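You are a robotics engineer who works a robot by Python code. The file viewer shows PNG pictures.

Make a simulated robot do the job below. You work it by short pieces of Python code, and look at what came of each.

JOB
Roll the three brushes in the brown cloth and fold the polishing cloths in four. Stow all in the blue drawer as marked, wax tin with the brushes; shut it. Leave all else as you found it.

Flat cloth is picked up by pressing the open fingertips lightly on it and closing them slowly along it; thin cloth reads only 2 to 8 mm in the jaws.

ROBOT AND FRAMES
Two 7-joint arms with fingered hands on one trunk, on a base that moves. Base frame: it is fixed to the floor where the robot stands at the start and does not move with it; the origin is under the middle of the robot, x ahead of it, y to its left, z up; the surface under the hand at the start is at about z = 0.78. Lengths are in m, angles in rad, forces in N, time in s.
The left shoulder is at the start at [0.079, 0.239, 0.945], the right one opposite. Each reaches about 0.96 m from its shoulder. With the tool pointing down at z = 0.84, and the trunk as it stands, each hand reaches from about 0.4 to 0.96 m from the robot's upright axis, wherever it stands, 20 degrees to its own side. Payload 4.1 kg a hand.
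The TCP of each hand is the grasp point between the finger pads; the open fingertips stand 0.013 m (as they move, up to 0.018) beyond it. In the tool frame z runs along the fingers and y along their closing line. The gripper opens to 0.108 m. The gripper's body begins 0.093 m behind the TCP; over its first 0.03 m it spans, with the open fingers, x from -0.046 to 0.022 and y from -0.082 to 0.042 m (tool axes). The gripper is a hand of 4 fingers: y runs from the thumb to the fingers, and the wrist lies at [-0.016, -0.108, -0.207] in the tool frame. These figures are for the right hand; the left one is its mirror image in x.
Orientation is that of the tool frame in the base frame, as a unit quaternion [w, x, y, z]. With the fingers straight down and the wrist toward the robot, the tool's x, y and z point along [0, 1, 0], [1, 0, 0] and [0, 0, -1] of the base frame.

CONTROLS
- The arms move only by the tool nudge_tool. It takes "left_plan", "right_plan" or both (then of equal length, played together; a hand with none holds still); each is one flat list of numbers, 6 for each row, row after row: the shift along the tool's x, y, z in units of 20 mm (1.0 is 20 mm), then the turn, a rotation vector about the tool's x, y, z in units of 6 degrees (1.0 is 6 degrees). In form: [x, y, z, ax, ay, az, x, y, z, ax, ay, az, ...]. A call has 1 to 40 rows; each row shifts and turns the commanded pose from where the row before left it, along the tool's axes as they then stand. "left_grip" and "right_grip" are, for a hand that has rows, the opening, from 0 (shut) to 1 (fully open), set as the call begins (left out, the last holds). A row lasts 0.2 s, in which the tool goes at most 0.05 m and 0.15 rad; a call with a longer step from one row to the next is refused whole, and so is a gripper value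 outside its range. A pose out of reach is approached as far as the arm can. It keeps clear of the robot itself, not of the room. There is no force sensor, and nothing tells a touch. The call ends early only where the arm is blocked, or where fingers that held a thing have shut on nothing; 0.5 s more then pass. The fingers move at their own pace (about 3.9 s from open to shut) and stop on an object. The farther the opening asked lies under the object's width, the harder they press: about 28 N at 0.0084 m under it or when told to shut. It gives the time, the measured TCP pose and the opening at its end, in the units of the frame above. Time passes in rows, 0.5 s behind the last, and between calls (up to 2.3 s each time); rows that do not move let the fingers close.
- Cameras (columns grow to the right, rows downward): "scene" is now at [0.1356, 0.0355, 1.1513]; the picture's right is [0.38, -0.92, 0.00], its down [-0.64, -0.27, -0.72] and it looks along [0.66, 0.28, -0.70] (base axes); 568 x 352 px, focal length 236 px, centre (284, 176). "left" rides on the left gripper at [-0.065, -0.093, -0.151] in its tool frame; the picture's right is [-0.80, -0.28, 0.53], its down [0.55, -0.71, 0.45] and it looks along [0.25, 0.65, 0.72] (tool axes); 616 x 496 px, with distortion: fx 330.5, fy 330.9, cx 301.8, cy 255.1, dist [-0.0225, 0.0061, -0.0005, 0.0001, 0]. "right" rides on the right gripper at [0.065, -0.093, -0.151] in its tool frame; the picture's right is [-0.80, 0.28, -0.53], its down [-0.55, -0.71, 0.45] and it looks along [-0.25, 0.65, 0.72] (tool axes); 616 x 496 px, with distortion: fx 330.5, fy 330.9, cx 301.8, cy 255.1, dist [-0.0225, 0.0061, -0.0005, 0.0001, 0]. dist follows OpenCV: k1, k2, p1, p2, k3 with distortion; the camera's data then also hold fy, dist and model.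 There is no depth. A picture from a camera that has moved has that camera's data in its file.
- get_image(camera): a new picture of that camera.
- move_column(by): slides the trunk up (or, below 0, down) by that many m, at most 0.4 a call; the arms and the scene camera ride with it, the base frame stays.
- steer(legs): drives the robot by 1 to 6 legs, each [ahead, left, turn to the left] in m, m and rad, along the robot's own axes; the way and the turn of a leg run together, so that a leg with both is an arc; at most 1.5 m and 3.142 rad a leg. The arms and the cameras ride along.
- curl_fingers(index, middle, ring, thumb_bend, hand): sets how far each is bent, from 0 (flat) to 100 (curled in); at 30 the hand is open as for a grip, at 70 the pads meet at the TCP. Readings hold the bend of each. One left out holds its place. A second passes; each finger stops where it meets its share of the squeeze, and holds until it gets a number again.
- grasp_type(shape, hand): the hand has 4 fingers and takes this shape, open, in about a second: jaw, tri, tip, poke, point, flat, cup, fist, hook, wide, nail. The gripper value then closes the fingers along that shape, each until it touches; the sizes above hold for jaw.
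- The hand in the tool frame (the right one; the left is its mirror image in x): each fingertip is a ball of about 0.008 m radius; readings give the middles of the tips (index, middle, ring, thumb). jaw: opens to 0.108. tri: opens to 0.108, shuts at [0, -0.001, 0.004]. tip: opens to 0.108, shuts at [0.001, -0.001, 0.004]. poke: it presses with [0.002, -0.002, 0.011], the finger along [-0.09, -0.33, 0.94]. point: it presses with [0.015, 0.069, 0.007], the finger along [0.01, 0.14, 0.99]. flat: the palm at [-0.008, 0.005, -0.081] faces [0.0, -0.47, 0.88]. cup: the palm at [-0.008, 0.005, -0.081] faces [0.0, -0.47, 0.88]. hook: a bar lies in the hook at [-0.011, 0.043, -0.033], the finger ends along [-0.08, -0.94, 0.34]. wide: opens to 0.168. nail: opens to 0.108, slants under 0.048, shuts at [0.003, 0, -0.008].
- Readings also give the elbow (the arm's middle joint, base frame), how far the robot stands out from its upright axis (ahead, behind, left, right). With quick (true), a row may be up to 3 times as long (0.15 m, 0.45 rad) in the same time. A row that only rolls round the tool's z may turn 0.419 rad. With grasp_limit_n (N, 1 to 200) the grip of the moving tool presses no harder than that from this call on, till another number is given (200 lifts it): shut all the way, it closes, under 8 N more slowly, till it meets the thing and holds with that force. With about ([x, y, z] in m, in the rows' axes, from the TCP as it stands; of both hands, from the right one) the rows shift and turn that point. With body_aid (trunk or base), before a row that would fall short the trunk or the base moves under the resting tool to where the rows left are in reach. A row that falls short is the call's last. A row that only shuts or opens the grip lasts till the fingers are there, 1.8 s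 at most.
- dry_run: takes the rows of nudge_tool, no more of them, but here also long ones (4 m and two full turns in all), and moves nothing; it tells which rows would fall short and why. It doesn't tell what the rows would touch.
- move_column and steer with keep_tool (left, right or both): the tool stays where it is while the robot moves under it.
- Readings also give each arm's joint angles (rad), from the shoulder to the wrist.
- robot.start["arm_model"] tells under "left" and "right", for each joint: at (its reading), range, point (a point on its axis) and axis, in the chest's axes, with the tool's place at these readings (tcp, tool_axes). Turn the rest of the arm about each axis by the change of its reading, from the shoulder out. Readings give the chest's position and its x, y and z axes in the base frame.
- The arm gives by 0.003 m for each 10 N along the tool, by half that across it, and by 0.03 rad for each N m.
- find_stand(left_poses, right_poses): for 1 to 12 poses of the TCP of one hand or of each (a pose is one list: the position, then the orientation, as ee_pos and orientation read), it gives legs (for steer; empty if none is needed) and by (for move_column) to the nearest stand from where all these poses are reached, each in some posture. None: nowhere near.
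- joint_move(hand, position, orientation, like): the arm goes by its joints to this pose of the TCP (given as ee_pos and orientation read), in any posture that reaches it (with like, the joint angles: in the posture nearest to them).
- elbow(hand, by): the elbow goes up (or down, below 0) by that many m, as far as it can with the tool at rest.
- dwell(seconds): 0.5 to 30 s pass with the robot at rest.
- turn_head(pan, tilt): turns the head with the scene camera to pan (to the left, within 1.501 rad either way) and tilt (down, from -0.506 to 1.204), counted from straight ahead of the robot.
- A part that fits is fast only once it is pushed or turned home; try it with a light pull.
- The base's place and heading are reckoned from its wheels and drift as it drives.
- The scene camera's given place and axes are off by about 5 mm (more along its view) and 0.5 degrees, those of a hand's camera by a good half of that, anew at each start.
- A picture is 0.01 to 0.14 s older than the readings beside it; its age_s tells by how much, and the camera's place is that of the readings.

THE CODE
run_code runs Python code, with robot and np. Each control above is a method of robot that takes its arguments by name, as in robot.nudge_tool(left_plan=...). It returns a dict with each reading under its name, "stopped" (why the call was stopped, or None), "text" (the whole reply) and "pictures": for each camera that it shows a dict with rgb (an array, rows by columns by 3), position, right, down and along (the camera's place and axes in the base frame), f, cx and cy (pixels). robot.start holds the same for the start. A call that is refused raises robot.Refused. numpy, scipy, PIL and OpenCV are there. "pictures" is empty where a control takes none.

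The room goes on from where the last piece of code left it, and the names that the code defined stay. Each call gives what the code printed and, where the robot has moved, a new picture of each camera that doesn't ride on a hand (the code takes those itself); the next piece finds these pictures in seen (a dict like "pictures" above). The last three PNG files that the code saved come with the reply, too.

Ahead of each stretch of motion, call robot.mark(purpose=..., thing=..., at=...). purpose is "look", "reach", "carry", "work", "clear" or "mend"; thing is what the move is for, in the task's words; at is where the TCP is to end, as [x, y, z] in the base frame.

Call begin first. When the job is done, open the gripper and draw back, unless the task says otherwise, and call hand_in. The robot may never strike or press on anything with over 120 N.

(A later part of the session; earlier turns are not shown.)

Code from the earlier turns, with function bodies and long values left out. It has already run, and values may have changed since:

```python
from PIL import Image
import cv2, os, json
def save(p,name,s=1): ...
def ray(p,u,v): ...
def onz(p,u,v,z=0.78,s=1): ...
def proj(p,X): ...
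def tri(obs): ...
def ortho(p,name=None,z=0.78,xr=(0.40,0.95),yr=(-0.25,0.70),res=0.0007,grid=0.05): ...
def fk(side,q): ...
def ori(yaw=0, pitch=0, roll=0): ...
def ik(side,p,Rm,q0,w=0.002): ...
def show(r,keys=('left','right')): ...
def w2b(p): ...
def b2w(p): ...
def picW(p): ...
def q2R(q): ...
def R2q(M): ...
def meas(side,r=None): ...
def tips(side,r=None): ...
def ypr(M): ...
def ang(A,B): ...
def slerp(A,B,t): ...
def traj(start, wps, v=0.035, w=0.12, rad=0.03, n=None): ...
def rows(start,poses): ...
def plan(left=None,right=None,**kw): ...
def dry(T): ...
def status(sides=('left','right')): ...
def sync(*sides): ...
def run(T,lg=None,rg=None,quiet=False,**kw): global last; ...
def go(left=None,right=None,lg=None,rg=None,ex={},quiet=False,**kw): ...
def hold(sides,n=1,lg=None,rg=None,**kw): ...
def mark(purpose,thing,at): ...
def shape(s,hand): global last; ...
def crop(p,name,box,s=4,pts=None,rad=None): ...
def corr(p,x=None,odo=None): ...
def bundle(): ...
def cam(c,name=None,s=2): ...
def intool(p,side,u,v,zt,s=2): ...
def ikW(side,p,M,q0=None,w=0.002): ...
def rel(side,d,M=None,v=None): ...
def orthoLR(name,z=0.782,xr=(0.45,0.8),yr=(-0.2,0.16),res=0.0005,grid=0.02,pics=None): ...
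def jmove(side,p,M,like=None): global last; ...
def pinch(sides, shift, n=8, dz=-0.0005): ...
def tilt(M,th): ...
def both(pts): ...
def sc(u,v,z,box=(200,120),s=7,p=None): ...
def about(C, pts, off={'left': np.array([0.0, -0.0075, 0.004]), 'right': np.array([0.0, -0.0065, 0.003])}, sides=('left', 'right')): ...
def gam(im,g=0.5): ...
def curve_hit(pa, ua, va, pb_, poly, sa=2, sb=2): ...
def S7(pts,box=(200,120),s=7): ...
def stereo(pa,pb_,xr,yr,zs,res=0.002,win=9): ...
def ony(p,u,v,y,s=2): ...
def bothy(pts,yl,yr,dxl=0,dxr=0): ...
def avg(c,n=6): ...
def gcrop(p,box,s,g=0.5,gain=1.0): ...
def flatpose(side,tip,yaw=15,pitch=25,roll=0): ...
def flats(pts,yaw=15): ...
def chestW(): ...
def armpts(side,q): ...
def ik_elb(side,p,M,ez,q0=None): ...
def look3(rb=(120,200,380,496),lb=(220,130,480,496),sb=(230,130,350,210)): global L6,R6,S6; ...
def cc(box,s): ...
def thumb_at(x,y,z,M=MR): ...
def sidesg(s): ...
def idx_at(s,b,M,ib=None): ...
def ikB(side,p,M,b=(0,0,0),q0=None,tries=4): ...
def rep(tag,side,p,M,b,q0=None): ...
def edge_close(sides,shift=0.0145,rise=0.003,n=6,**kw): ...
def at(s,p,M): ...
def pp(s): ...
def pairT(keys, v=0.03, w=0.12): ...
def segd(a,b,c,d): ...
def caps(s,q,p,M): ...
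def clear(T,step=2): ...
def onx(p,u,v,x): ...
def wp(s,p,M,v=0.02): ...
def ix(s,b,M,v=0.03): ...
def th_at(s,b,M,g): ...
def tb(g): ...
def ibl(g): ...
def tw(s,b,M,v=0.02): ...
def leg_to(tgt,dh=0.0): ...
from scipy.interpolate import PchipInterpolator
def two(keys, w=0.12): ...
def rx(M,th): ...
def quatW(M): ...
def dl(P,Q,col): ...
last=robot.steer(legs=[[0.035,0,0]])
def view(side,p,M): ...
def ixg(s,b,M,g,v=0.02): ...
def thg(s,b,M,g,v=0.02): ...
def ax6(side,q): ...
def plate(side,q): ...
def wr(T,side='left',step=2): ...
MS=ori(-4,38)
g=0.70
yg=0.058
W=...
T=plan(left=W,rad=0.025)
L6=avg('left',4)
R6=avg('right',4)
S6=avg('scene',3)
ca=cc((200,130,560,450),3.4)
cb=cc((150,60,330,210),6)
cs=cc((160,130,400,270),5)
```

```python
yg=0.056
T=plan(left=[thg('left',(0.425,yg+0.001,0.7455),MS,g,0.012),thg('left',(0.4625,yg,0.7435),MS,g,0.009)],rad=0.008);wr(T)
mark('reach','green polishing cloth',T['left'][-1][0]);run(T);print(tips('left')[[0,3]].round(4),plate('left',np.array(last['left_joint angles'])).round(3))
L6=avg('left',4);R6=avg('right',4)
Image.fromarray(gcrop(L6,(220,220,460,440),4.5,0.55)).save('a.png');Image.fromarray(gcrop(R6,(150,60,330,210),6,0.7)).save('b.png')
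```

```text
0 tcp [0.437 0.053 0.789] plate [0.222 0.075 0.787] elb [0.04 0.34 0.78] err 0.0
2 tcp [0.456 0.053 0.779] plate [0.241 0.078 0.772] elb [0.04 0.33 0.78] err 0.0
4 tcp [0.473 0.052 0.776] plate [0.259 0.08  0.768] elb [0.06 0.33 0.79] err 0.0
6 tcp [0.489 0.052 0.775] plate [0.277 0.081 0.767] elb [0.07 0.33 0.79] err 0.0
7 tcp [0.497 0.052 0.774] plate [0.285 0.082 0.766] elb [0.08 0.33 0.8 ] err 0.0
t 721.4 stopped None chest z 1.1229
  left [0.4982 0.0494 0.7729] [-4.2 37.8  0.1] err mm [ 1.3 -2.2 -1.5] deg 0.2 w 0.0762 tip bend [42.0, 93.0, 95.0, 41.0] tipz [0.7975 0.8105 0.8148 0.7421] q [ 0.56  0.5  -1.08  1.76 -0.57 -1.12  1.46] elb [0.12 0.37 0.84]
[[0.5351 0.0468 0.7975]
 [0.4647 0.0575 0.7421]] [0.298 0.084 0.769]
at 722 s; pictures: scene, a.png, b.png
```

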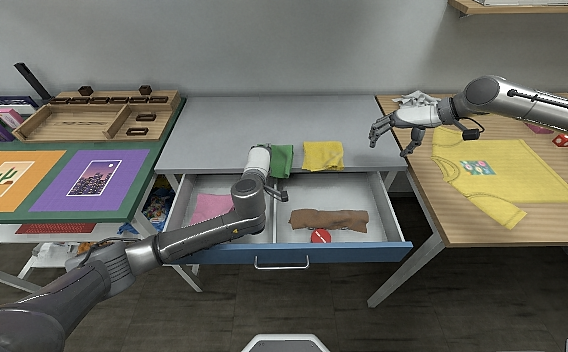

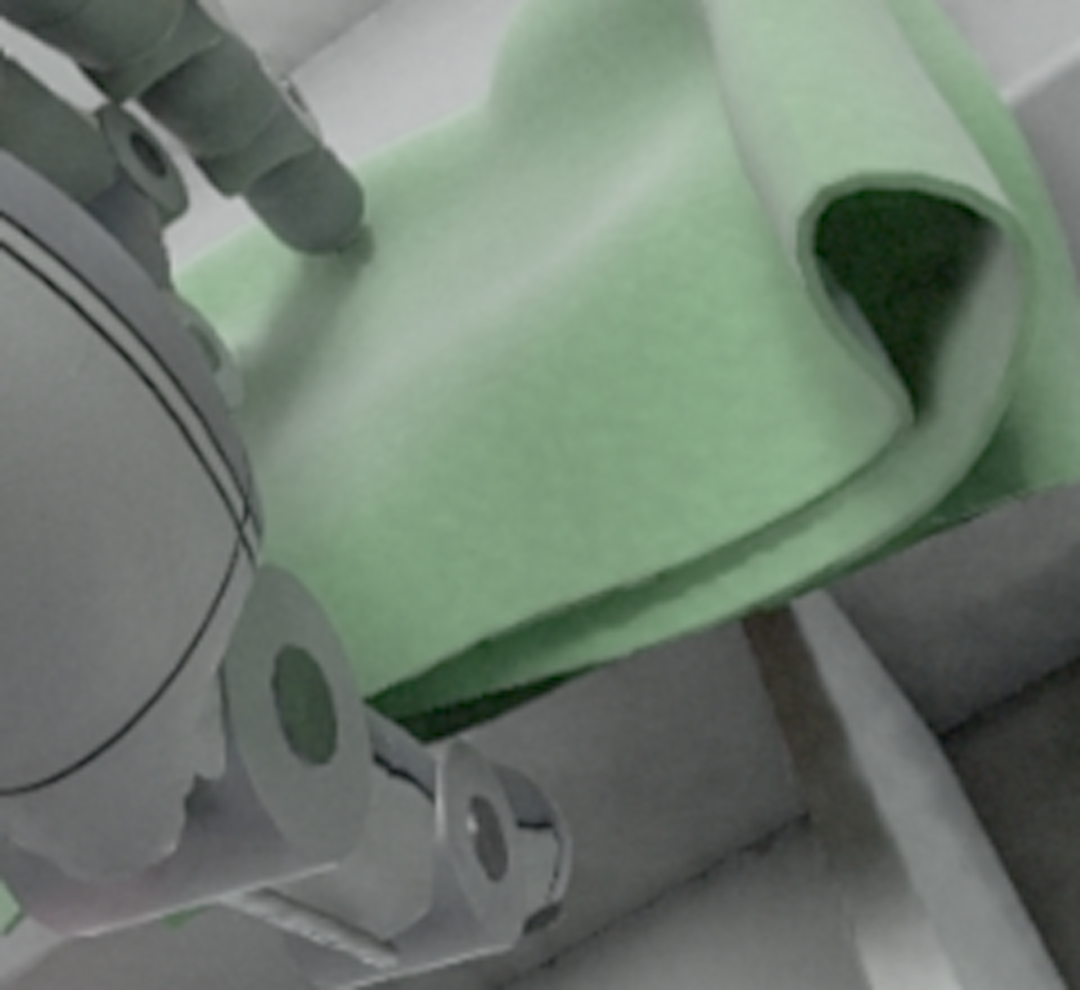

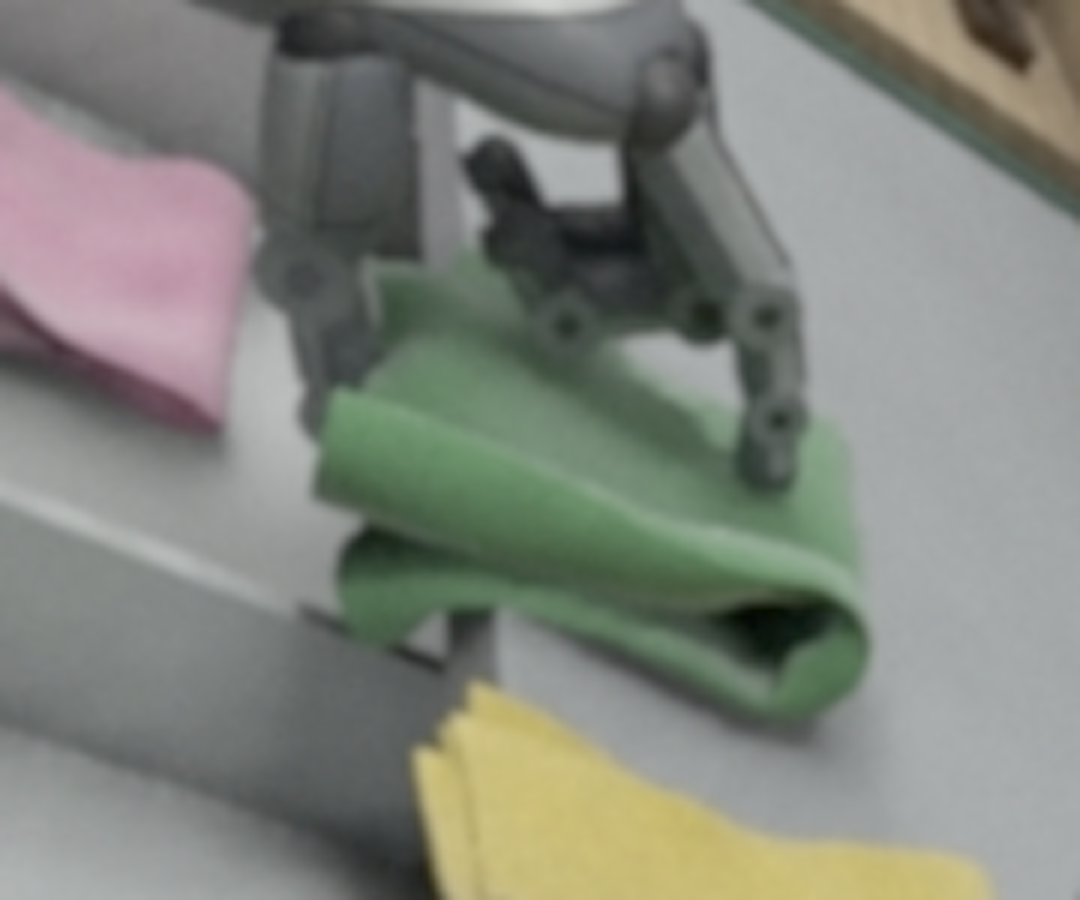

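```python
b0=np.array([0.4625,yg,0.7435])
f=PchipInterpolator([0,2,4,7,13],np.array([b0,[0.4548,yg-0.001,0.7515],[0.4500,yg-0.003,0.7635],[0.4500,yg-0.006,0.776],[0.4515,yg-0.010,0.784]]))
Tl=[(th_at('left',f(min(i,13)),MS,max(0,0.70-i*0.2/3.9)),MS) for i in range(1,17)]
T={'left':Tl};print(np.array([t[0] for t in Tl]).round(3))
mark('reach','green polishing cloth',Tl[-1][0]);run(T,lg=0);print(tips('left')[[0,3]].round(4),last['left_fingertips'])
L6=avg('left',4);R6=avg('right',4)
Image.fromarray(gcrop(L6,(220,220,460,440),4.5,0.55)).save('a.png');Image.fromarray(gcrop(R6,(150,30,330,180),6,0.7)).save('b.png')
```

```text
[[0.49  0.051 0.776]
 [0.485 0.051 0.779]
 [0.48  0.05  0.783]
 [0.476 0.049 0.788]
 [0.474 0.048 0.791]
 [0.471 0.047 0.794]
 [0.469 0.047 0.795]
 [0.467 0.046 0.795]
 [0.465 0.045 0.796]
 [0.463 0.045 0.795]
 [0.461 0.044 0.795]
 [0.459 0.044 0.794]
 [0.458 0.044 0.793]
 [0.456 0.044 0.792]
 [0.456 0.044 0.792]
 [0.456 0.044 0.792]]
t 725.2 stopped None chest z 1.1226
  left [0.4572 0.0422 0.7909] [-4.2 37.8  0.1] err mm [ 1.  -1.5 -0.7] deg 0.2 w 0.0 tip bend [70.0, 94.0, 96.0, 69.0] tipz [0.7898 0.8303 0.8351 0.7792] q [ 0.52  0.5  -1.1   1.9  -0.59 -1.23  1.4 ] elb [0.11 0.38 0.83]
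[[0.4615 0.0402 0.7898]
 [0.4488 0.0424 0.7792]] [[-0.0017, 0.0029, 0.0036], [0.01, -0.0039, -0.0528], [0.0269, -0.0068, -0.0611], [-0.0004, -0.0138, 0.0041]]
at 726 s; pictures: scene, a.png, b.png
```

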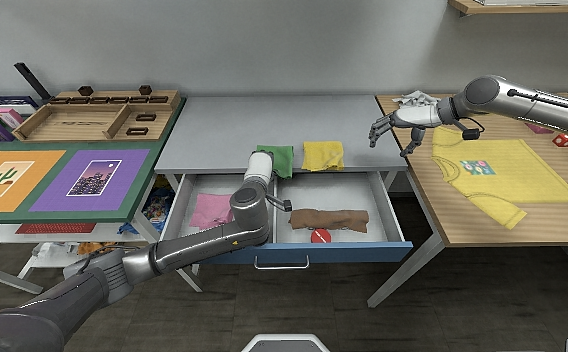

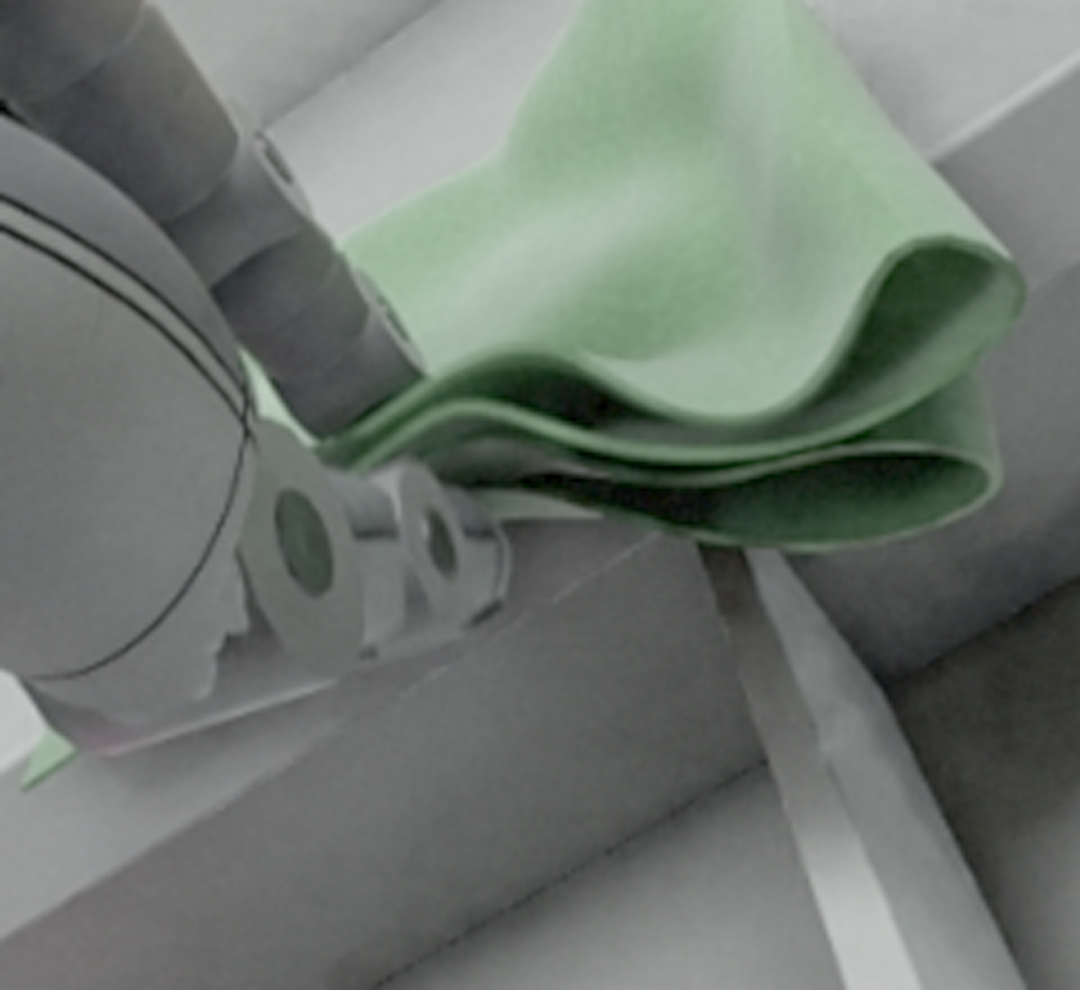

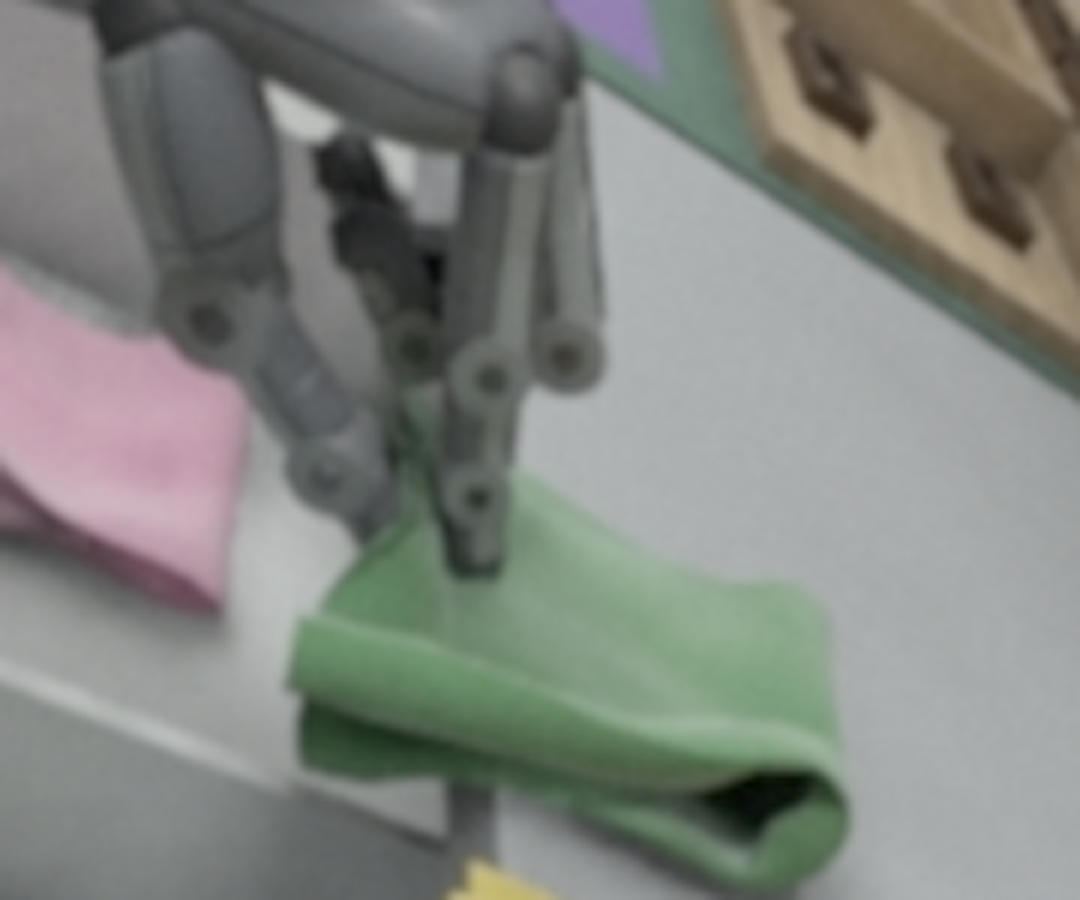

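```python
L6=avg('left',10)
im=gcrop(L6,(275,285,385,365),11,0.5,1.2).copy()
for P,col in [(tips('left')[3],(255,0,0)),(tips('left')[0],(255,255,0))]:
    uv=(proj(L6,P)-[275,285]+0.5)*11;cv2.circle(im,(int(uv[0]),int(uv[1])),4,col,-1)
Image.fromarray(im).save('a.png')
```

```text
at 726 s; pictures: a.png
```

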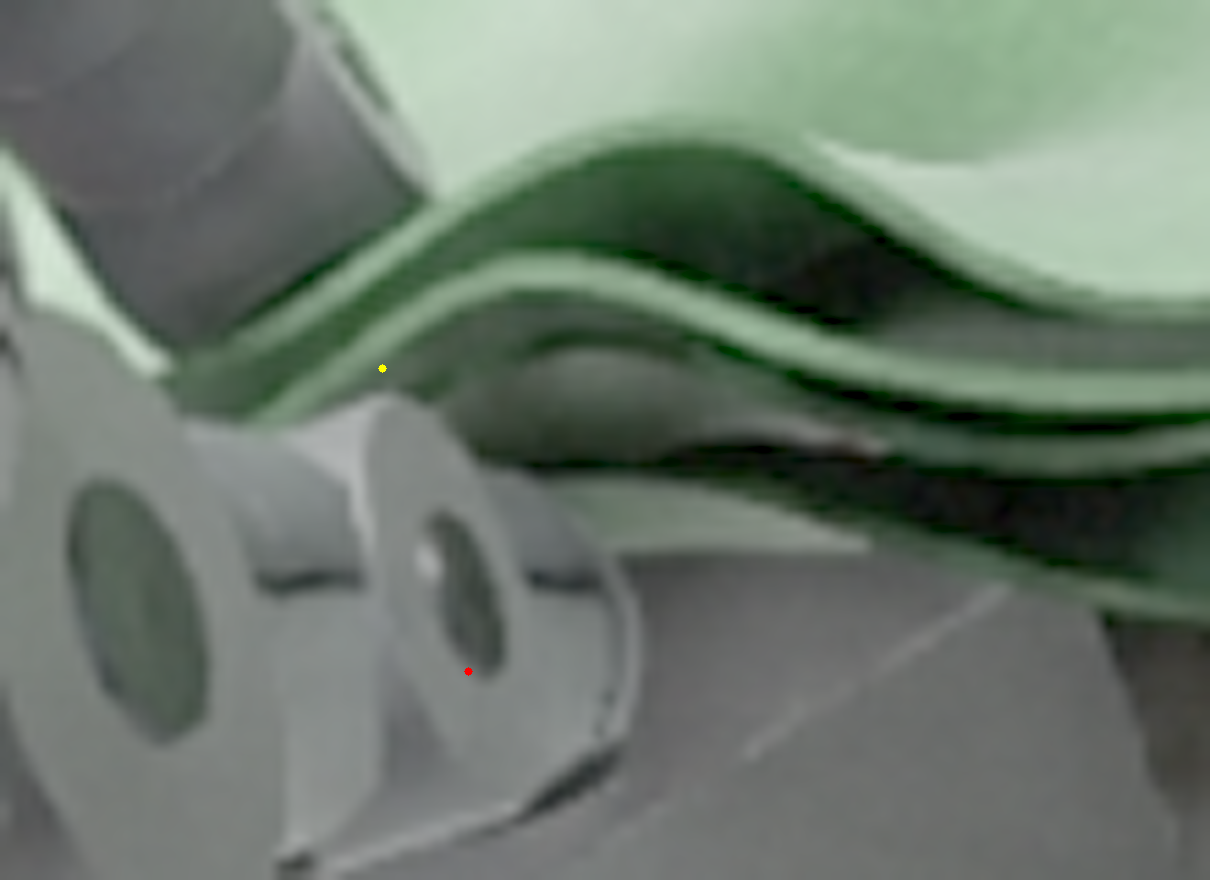

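```python
yl=0.108
mark('carry','green polishing cloth',at('left',(0.345,yl,0.676),ori(-4,11)))
T=plan(left=[wp('left',(0.452,0.044,0.822),ori(-4,34),0.008)],rad=0.012);run(T)
L6=avg('left',4);R6=avg('right',4)
Image.fromarray(gcrop(L6,(180,220,480,496),3.6,0.55)).save('a.png');Image.fromarray(gcrop(R6,(150,10,330,170),6,0.7)).save('b.png')
```

```text
t 727.0 stopped None chest z 1.1227
  left [0.4535 0.0444 0.8267] [-4.2 33.9 -0.1] err mm [ 1.4 -1.1 -0.7] deg 0.3 w 0.0 tip bend [70.0, 100.0, 100.0, 68.0] tipz [0.8253 0.8779 0.883  0.8166] q [ 0.58  0.51 -1.07  2.01 -0.43 -1.34  1.3 ] elb [0.13 0.38 0.84]
at 727 s; pictures: scene, a.png, b.png
```

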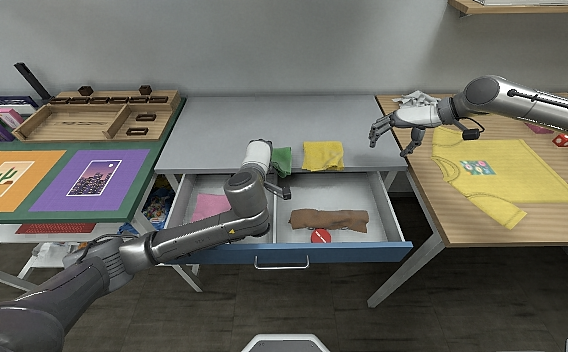

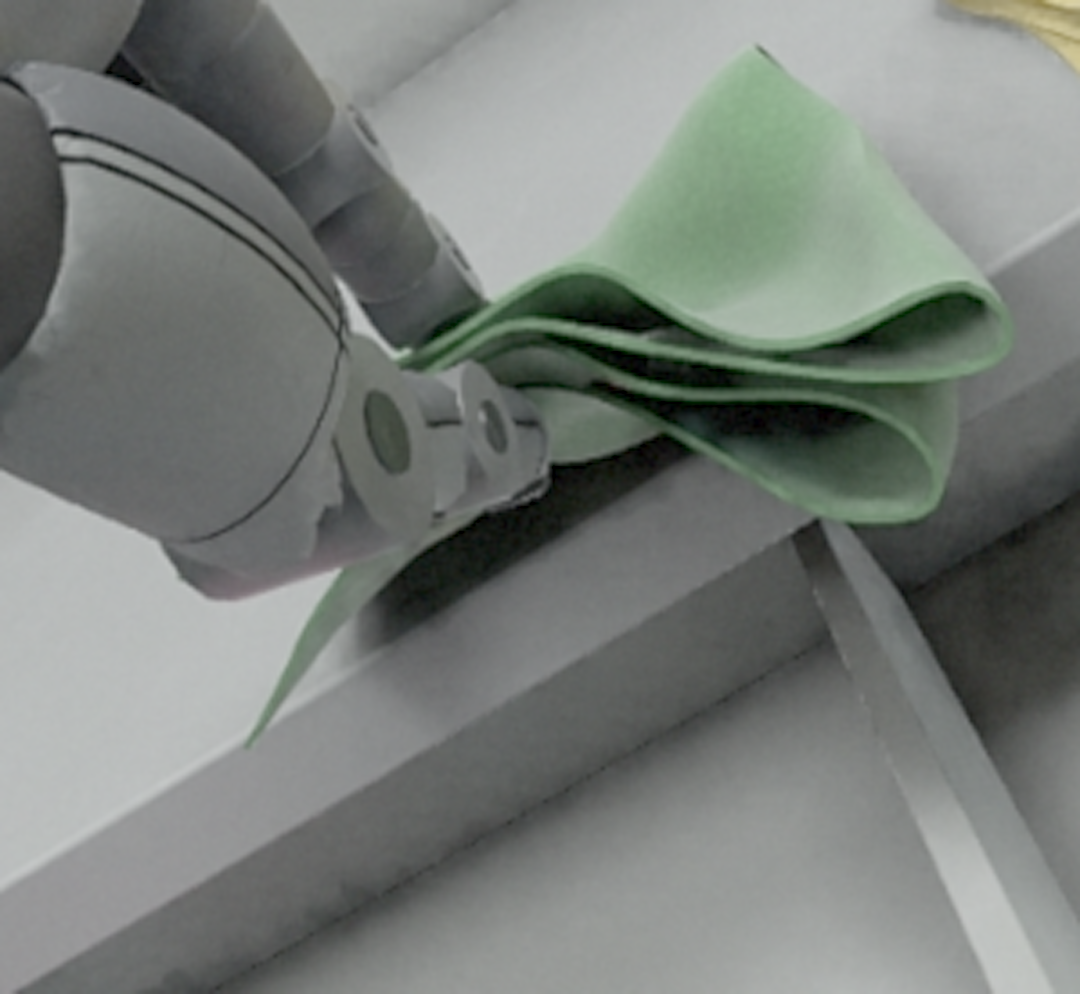

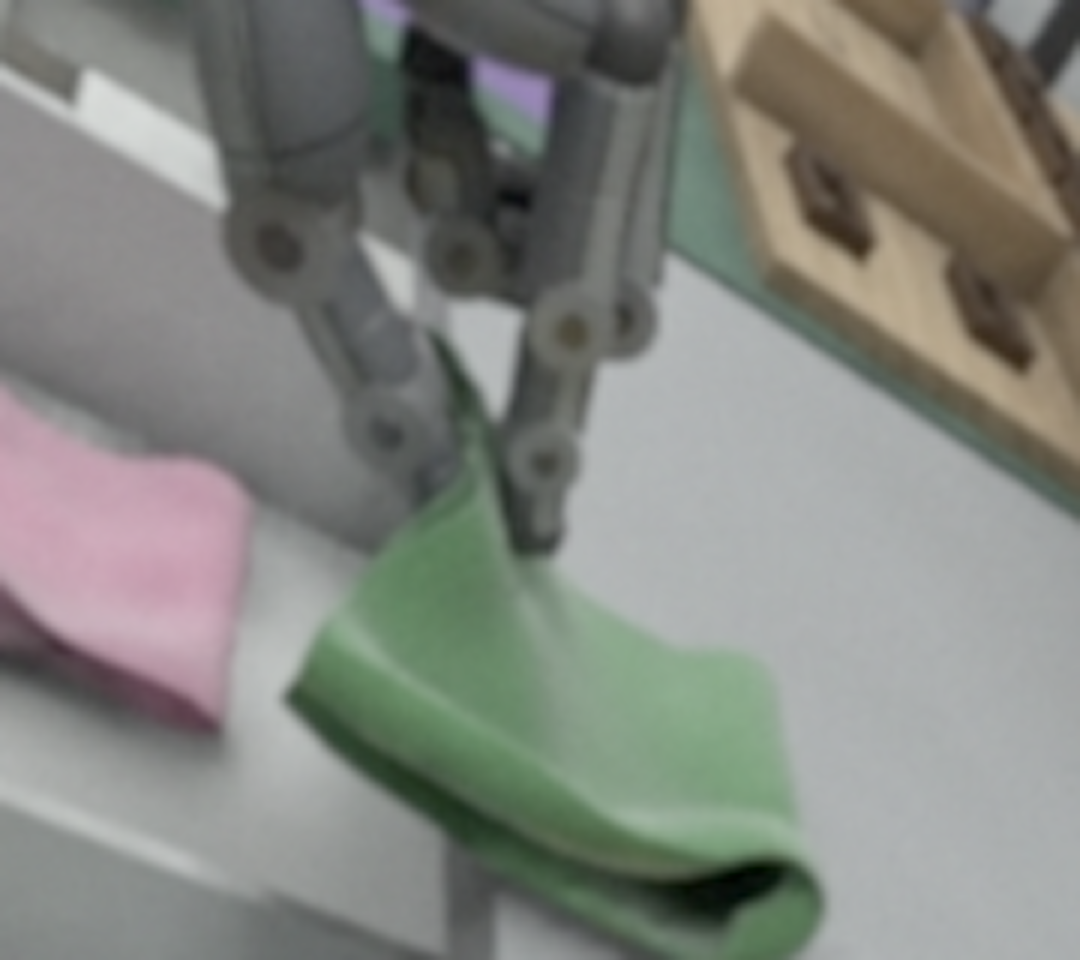

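```python
yl=0.110
W1=[wp('left',(0.446,0.052,0.862),ori(-4,28),0.012),wp('left',(0.428,0.085,0.888),ori(-4,23),0.013),wp('left',(0.420,yl,0.865),ori(-4,21),0.013),wp('left',(0.426,yl,0.79),ori(-4,19),0.016)]
T=plan(left=W1,rad=0.015);wr(T,step=4);run(T)
L6=avg('left',3);R6=avg('right',3);S6=avg('scene',3)
Image.fromarray(gcrop(L6,(150,180,500,496),3.2,0.6)).save('a.png');Image.fromarray(gcrop(R6,(80,0,280,180),5.5,0.7)).save('b.png')
```

```text
0 tcp [0.451 0.048 0.839] plate [0.234 0.05  0.857] elb [0.07 0.31 0.79] err 0.0
4 tcp [0.439 0.068 0.879] plate [0.23  0.052 0.927] elb [0.09 0.29 0.79] err 0.0
8 tcp [0.423 0.107 0.872] plate [0.222 0.084 0.939] elb [0.08 0.31 0.79] err 0.0
12 tcp [0.426 0.111 0.811] plate [0.228 0.096 0.879] elb [0.06 0.34 0.79] err 0.0
13 tcp [0.427 0.111 0.795] plate [0.23  0.098 0.864] elb [0.05 0.35 0.79] err 0.0
t 730.4 stopped None chest z 1.123
  left [0.4288 0.1103 0.7948] [-3.9 19.   0.1] err mm [ 1.3 -1.1 -0.4] deg 0.1 w 0.0 tip bend [70.0, 100.0, 100.0, 68.0] tipz [0.7923 0.8543 0.8606 0.7873] q [ 0.51  0.63 -0.95  2.13 -0.11 -1.4   1.18] elb [0.1  0.42 0.86]
at 731 s; pictures: scene, a.png, b.png
```

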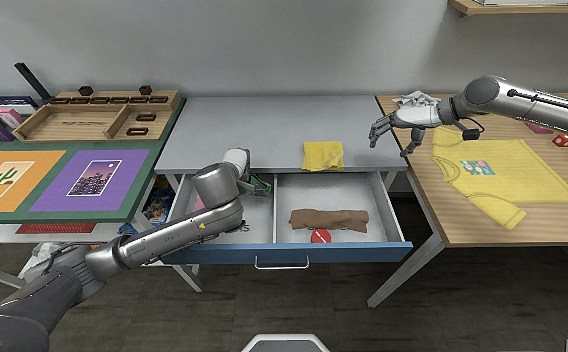

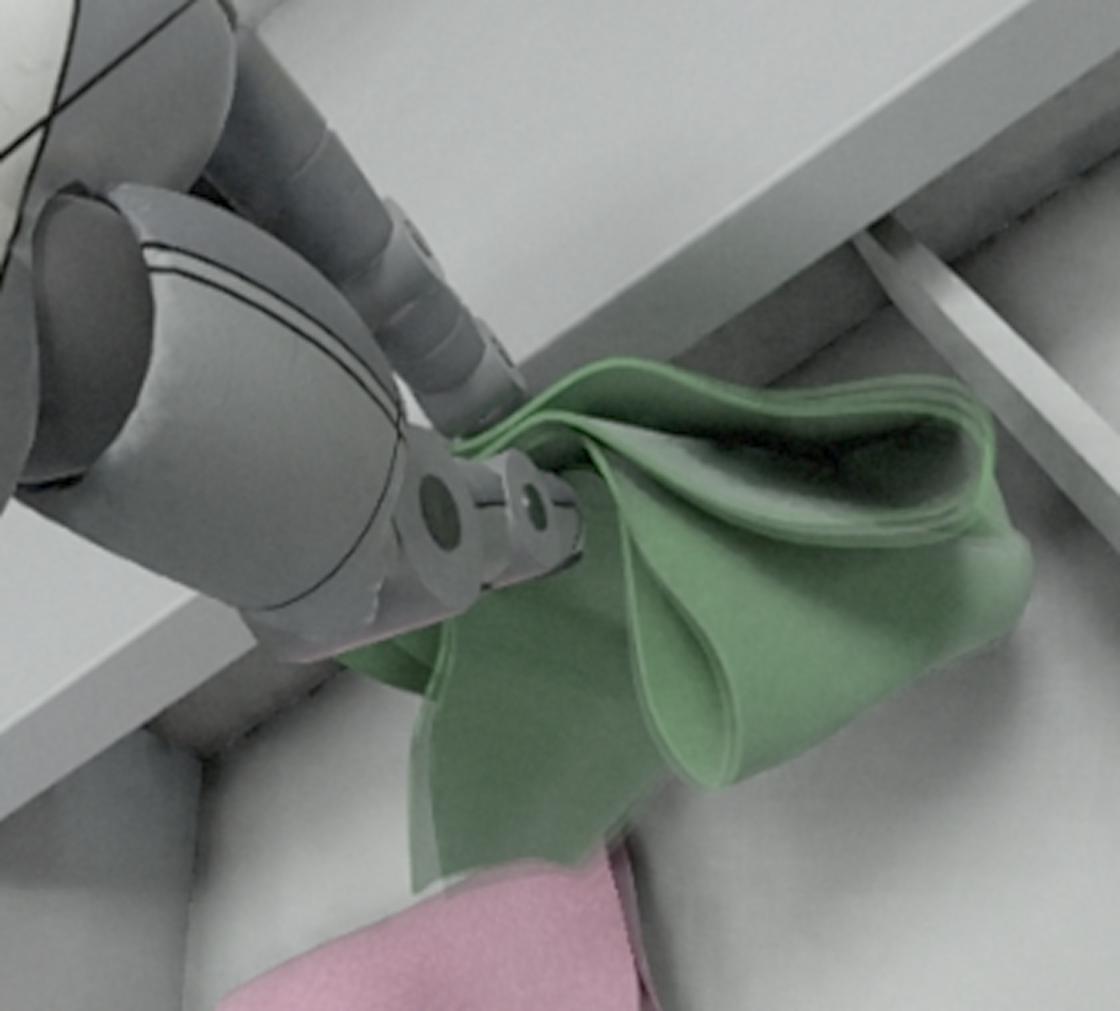

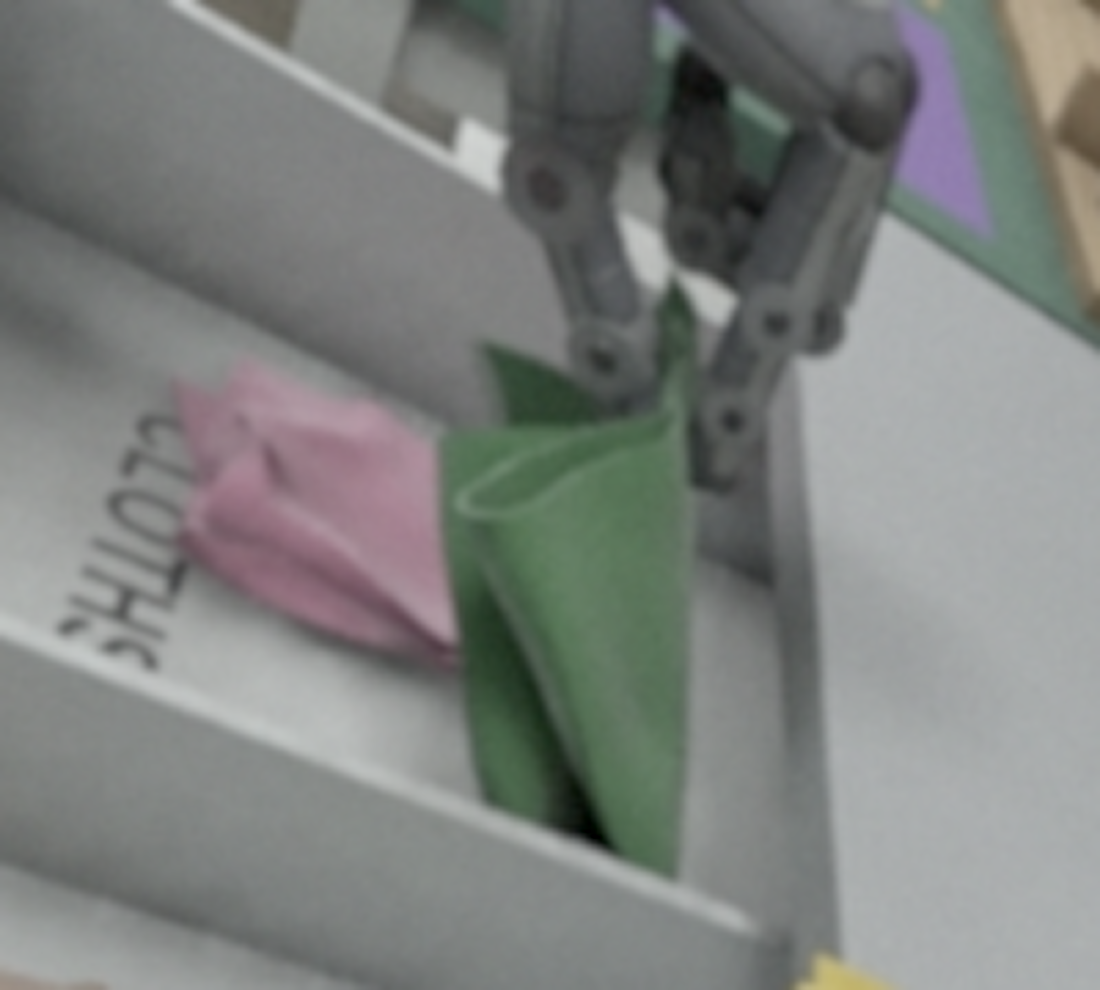

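```python
L6=avg('left',3);R6=avg('right',3);S6=avg('scene',3)
Image.fromarray(gcrop(L6,(150,180,500,496),3.2,0.6)).save('a.png');Image.fromarray(gcrop(R6,(80,0,280,180),5.5,0.7)).save('b.png')
ca=cc((150,180,500,496),3.2);cb=cc((80,0,280,180),5.5)
for n,a,b in [('low loop',(715,780),(442,440)),('top loop',(990,470),(462,500)),('left flap',(415,890),(482,345)),('bottom right',(1025,590),(620,880))]:
    print(n,tri([(L6,*ca(*a),1),(R6,*cb(*b),1)]))
```

```text
low loop (array([0.377 , 0.103 , 0.7662]), [0.0, 0.0])
top loop (array([0.3816, 0.047 , 0.7841]), [0.0011, 0.0011])
left flap (array([0.3821, 0.153 , 0.771 ]), [0.0008, 0.0008])
bottom right (array([0.4396, 0.0536, 0.6915]), [0.0123, 0.0123])
at 732 s; pictures: a.png, b.png
```

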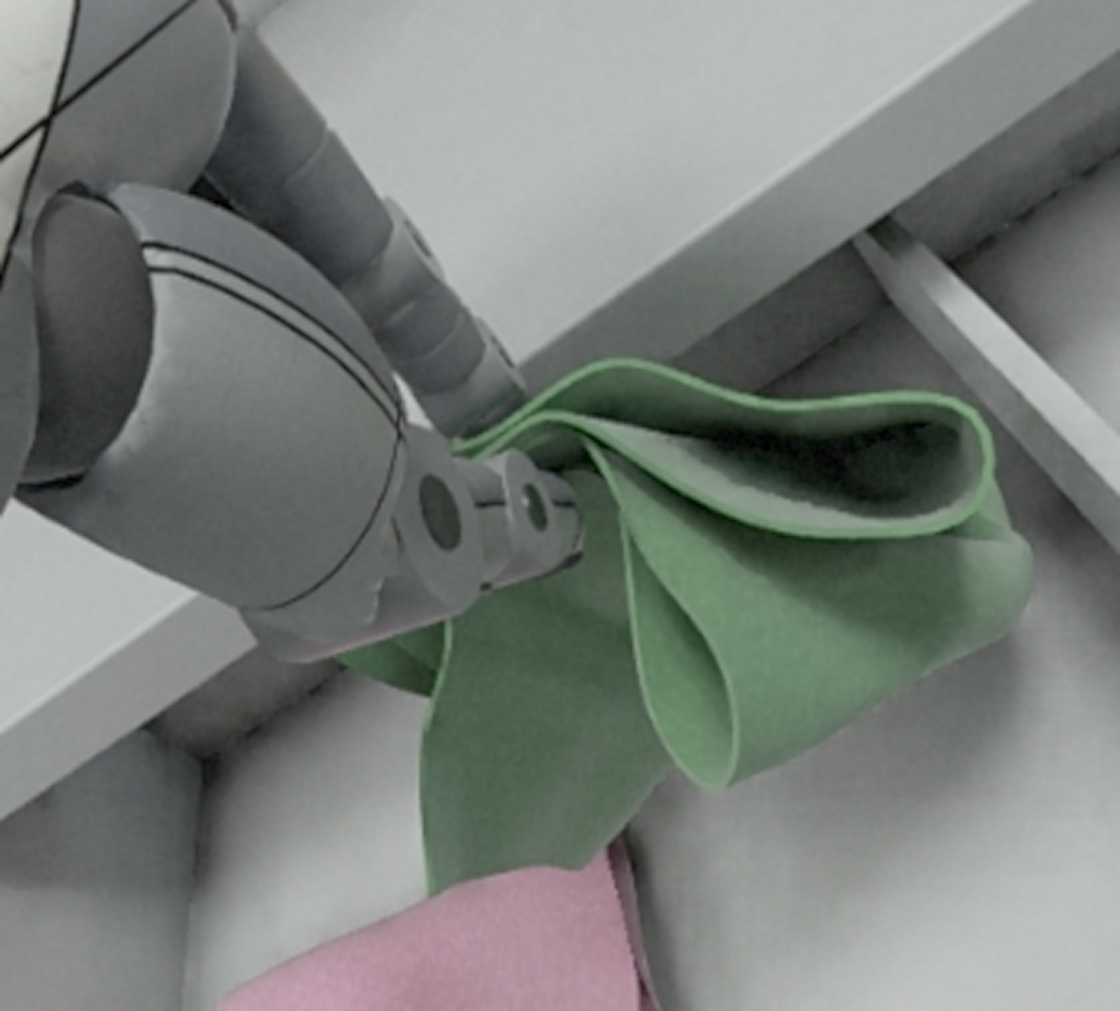

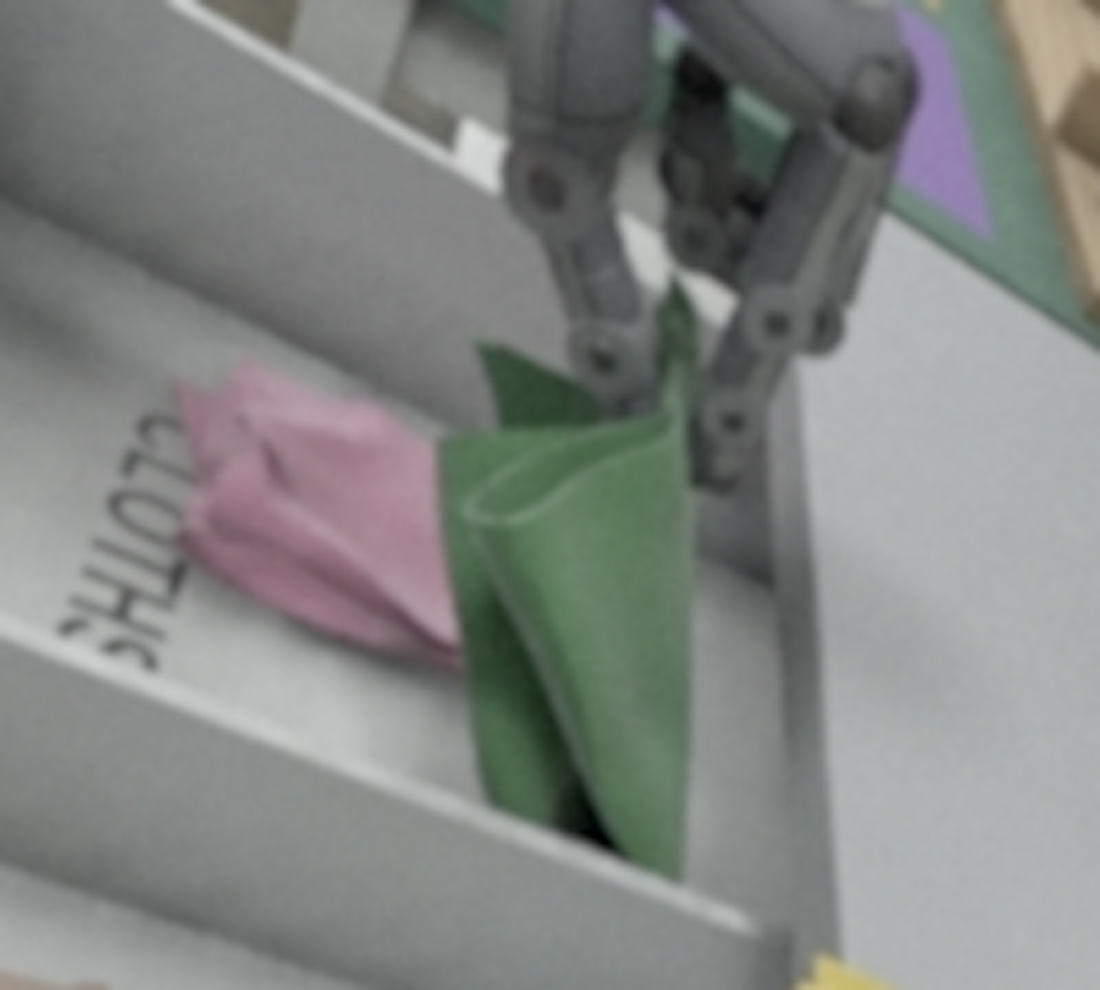

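```python
W2=[wp('left',(0.414,0.106,0.779),ori(4,18),0.008),wp('left',(0.388,0.107,0.756),ori(10,17),0.010),wp('left',(0.362,0.113,0.731),ori(11,15),0.011)]
T=plan(left=W2,rad=0.012);wr(T,step=3);dry(T);run(T)
L6=avg('left',3);R6=avg('right',3)
Image.fromarray(gcrop(L6,(150,180,500,496),3.2,0.6)).save('a.png');Image.fromarray(gcrop(R6,(60,0,260,180),5.5,0.7)).save('b.png')
```

```text
0 tcp [0.422 0.11  0.79 ] plate [0.227 0.082 0.861] elb [0.04 0.32 0.78] err 0.0
3 tcp [0.402 0.108 0.772] plate [0.214 0.057 0.846] elb [0.01 0.28 0.76] err 0.0
6 tcp [0.379 0.111 0.751] plate [0.196 0.051 0.829] elb [-0.02  0.27  0.75] err 0.0
8 tcp [0.363 0.115 0.736] plate [0.184 0.053 0.817] elb [-0.03  0.27  0.75] err 0.0
DRY 9 rows: every row is in reach
left fingertips at the last pose, as now bent (base frame): [[0.445, 0.345, 0.732], [0.419, 0.35, 0.797], [0.411, 0.365, 0.803], [0.43, 0.342, 0.728]]
t 734.2 stopped None chest z 1.123
  left [0.3641 0.1138 0.7362] [10.9 14.9 -0.1] err mm [ 0.7 -1.1  0.1] deg 0.2 w 0.0 tip bend [70.0, 100.0, 100.0, 68.0] tipz [0.7335 0.7972 0.8037 0.7295] q [ 0.38  0.51 -1.03  2.12 -0.31 -1.64  1.33] elb [0.06 0.39 0.81]
at 734 s; pictures: scene, a.png, b.png
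```

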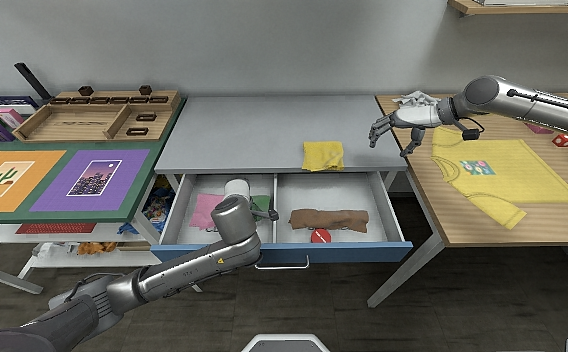

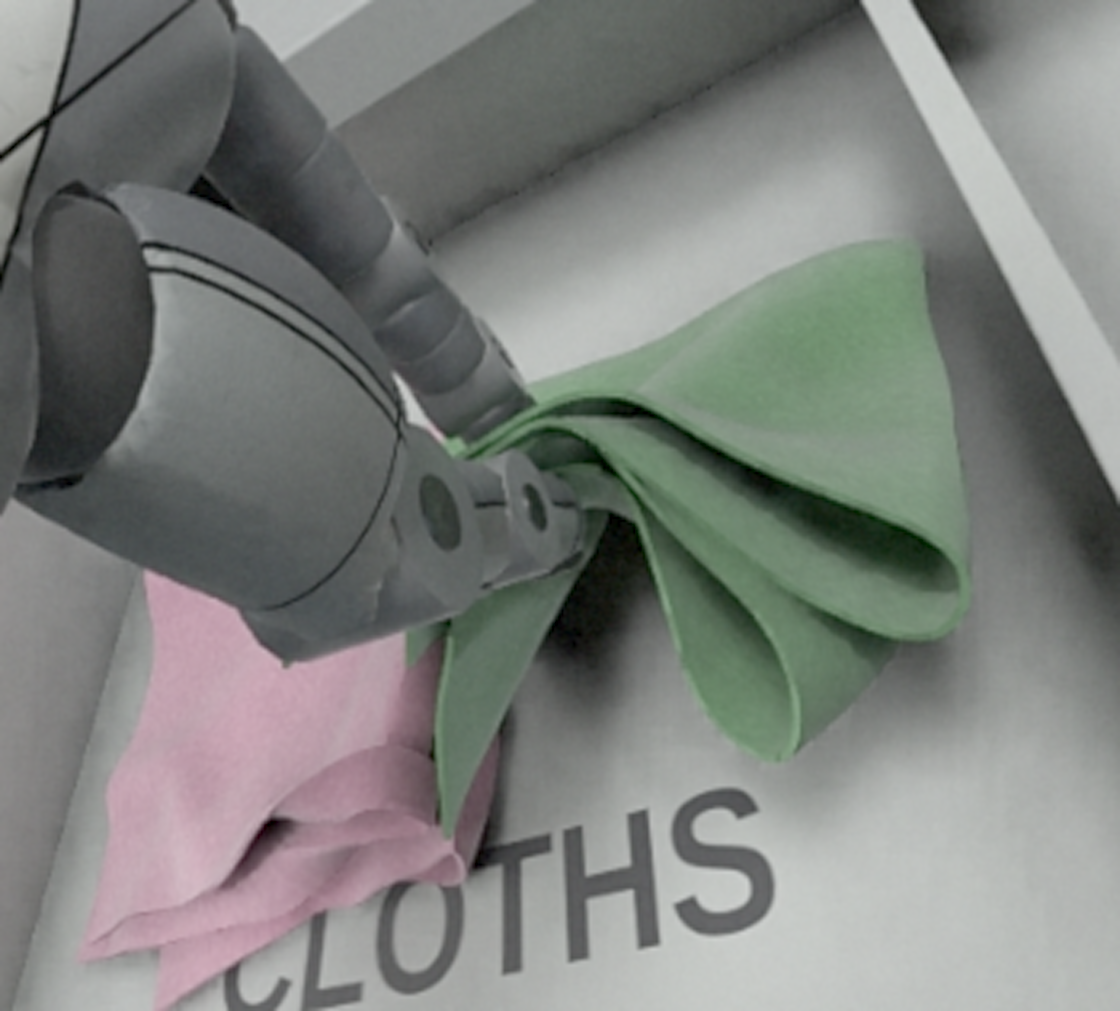

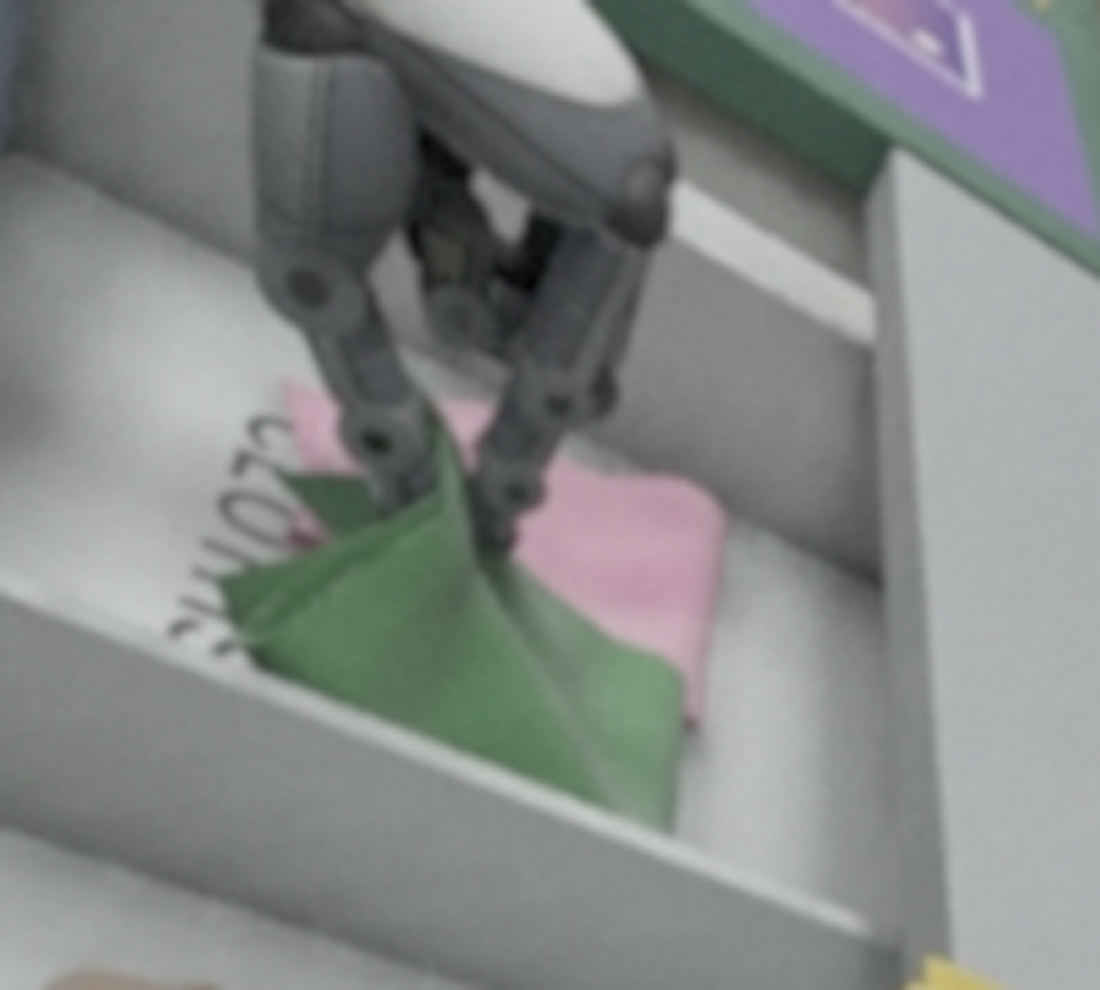

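```python
ca=cc((150,180,500,496),3.2);cb=cc((60,0,260,180),5.5)
for n,a,b in [('low loop',(775,760),(222,582)),('top loop',(962,610),(245,640)),('left flap',(448,835),(285,475))]:
    print(n,tri([(L6,*ca(*a),1),(R6,*cb(*b),1)]))
print('back right',onz(L6,*ca(915,245),0.685).round(3),'back left',onz(R6,*cb(682,680),0.675).round(3))
W3=[wp('left',(0.343,0.117,0.709),ori(8,13),0.010),wp('left',(0.329,0.119,0.691),ori(4,11),0.008),wp('left',(0.324,0.119,0.677),ori(2,10),0.006)]
T=plan(left=W3,rad=0.012);wr(T,step=3);dry(T)
```

```text
low loop (array([0.3198, 0.0878, 0.7007]), [0.0003, 0.0003])
top loop (array([0.3285, 0.0532, 0.711 ]), [0.0005, 0.0005])
left flap (array([0.3238, 0.1535, 0.6963]), [0.0009, 0.0009])
back right [0.42  0.043 0.685] back left [0.439 0.18  0.675]
0 tcp [0.358 0.116 0.729] plate [0.177 0.062 0.81 ] elb [-0.03  0.3   0.75] err 0.0
3 tcp [0.341 0.119 0.709] plate [0.163 0.069 0.799] elb [-0.06  0.3   0.75] err 0.0
6 tcp [0.33  0.121 0.692] plate [0.153 0.081 0.788] elb [-0.06  0.31  0.75] err 0.0
8 tcp [0.326 0.121 0.682] plate [0.15  0.086 0.779] elb [-0.07  0.33  0.75] err 0.0
DRY 9 rows: every row is in reach
left fingertips at the last pose, as now bent (base frame): [[0.407, 0.347, 0.678], [0.388, 0.356, 0.744], [0.383, 0.373, 0.751], [0.391, 0.347, 0.675]]
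at 734 s; pictures: scene
```

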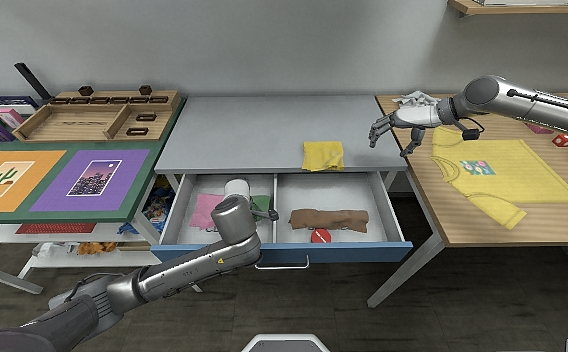

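```python
run(T)
L6=avg('left',3);R6=avg('right',3);S6=avg('scene',2)
Image.fromarray(gcrop(L6,(150,180,500,496),3.2,0.6)).save('a.png');Image.fromarray(gcrop(R6,(60,0,260,180),5.5,0.7)).save('b.png')
```

```text
t 736.5 stopped None chest z 1.1231
  left [0.3264 0.1195 0.6815] [ 1.8 10.   0.2] err mm [ 0.3 -1.  -0.5] deg 0.3 w 0.0 tip bend [70.0, 100.0, 100.0, 68.0] tipz [0.6785 0.744  0.7508 0.6759] q [ 0.29  0.6  -1.08  2.13 -0.26 -1.45  1.3 ] elb [0.02 0.42 0.81]
at 737 s; pictures: scene, a.png, b.png
```

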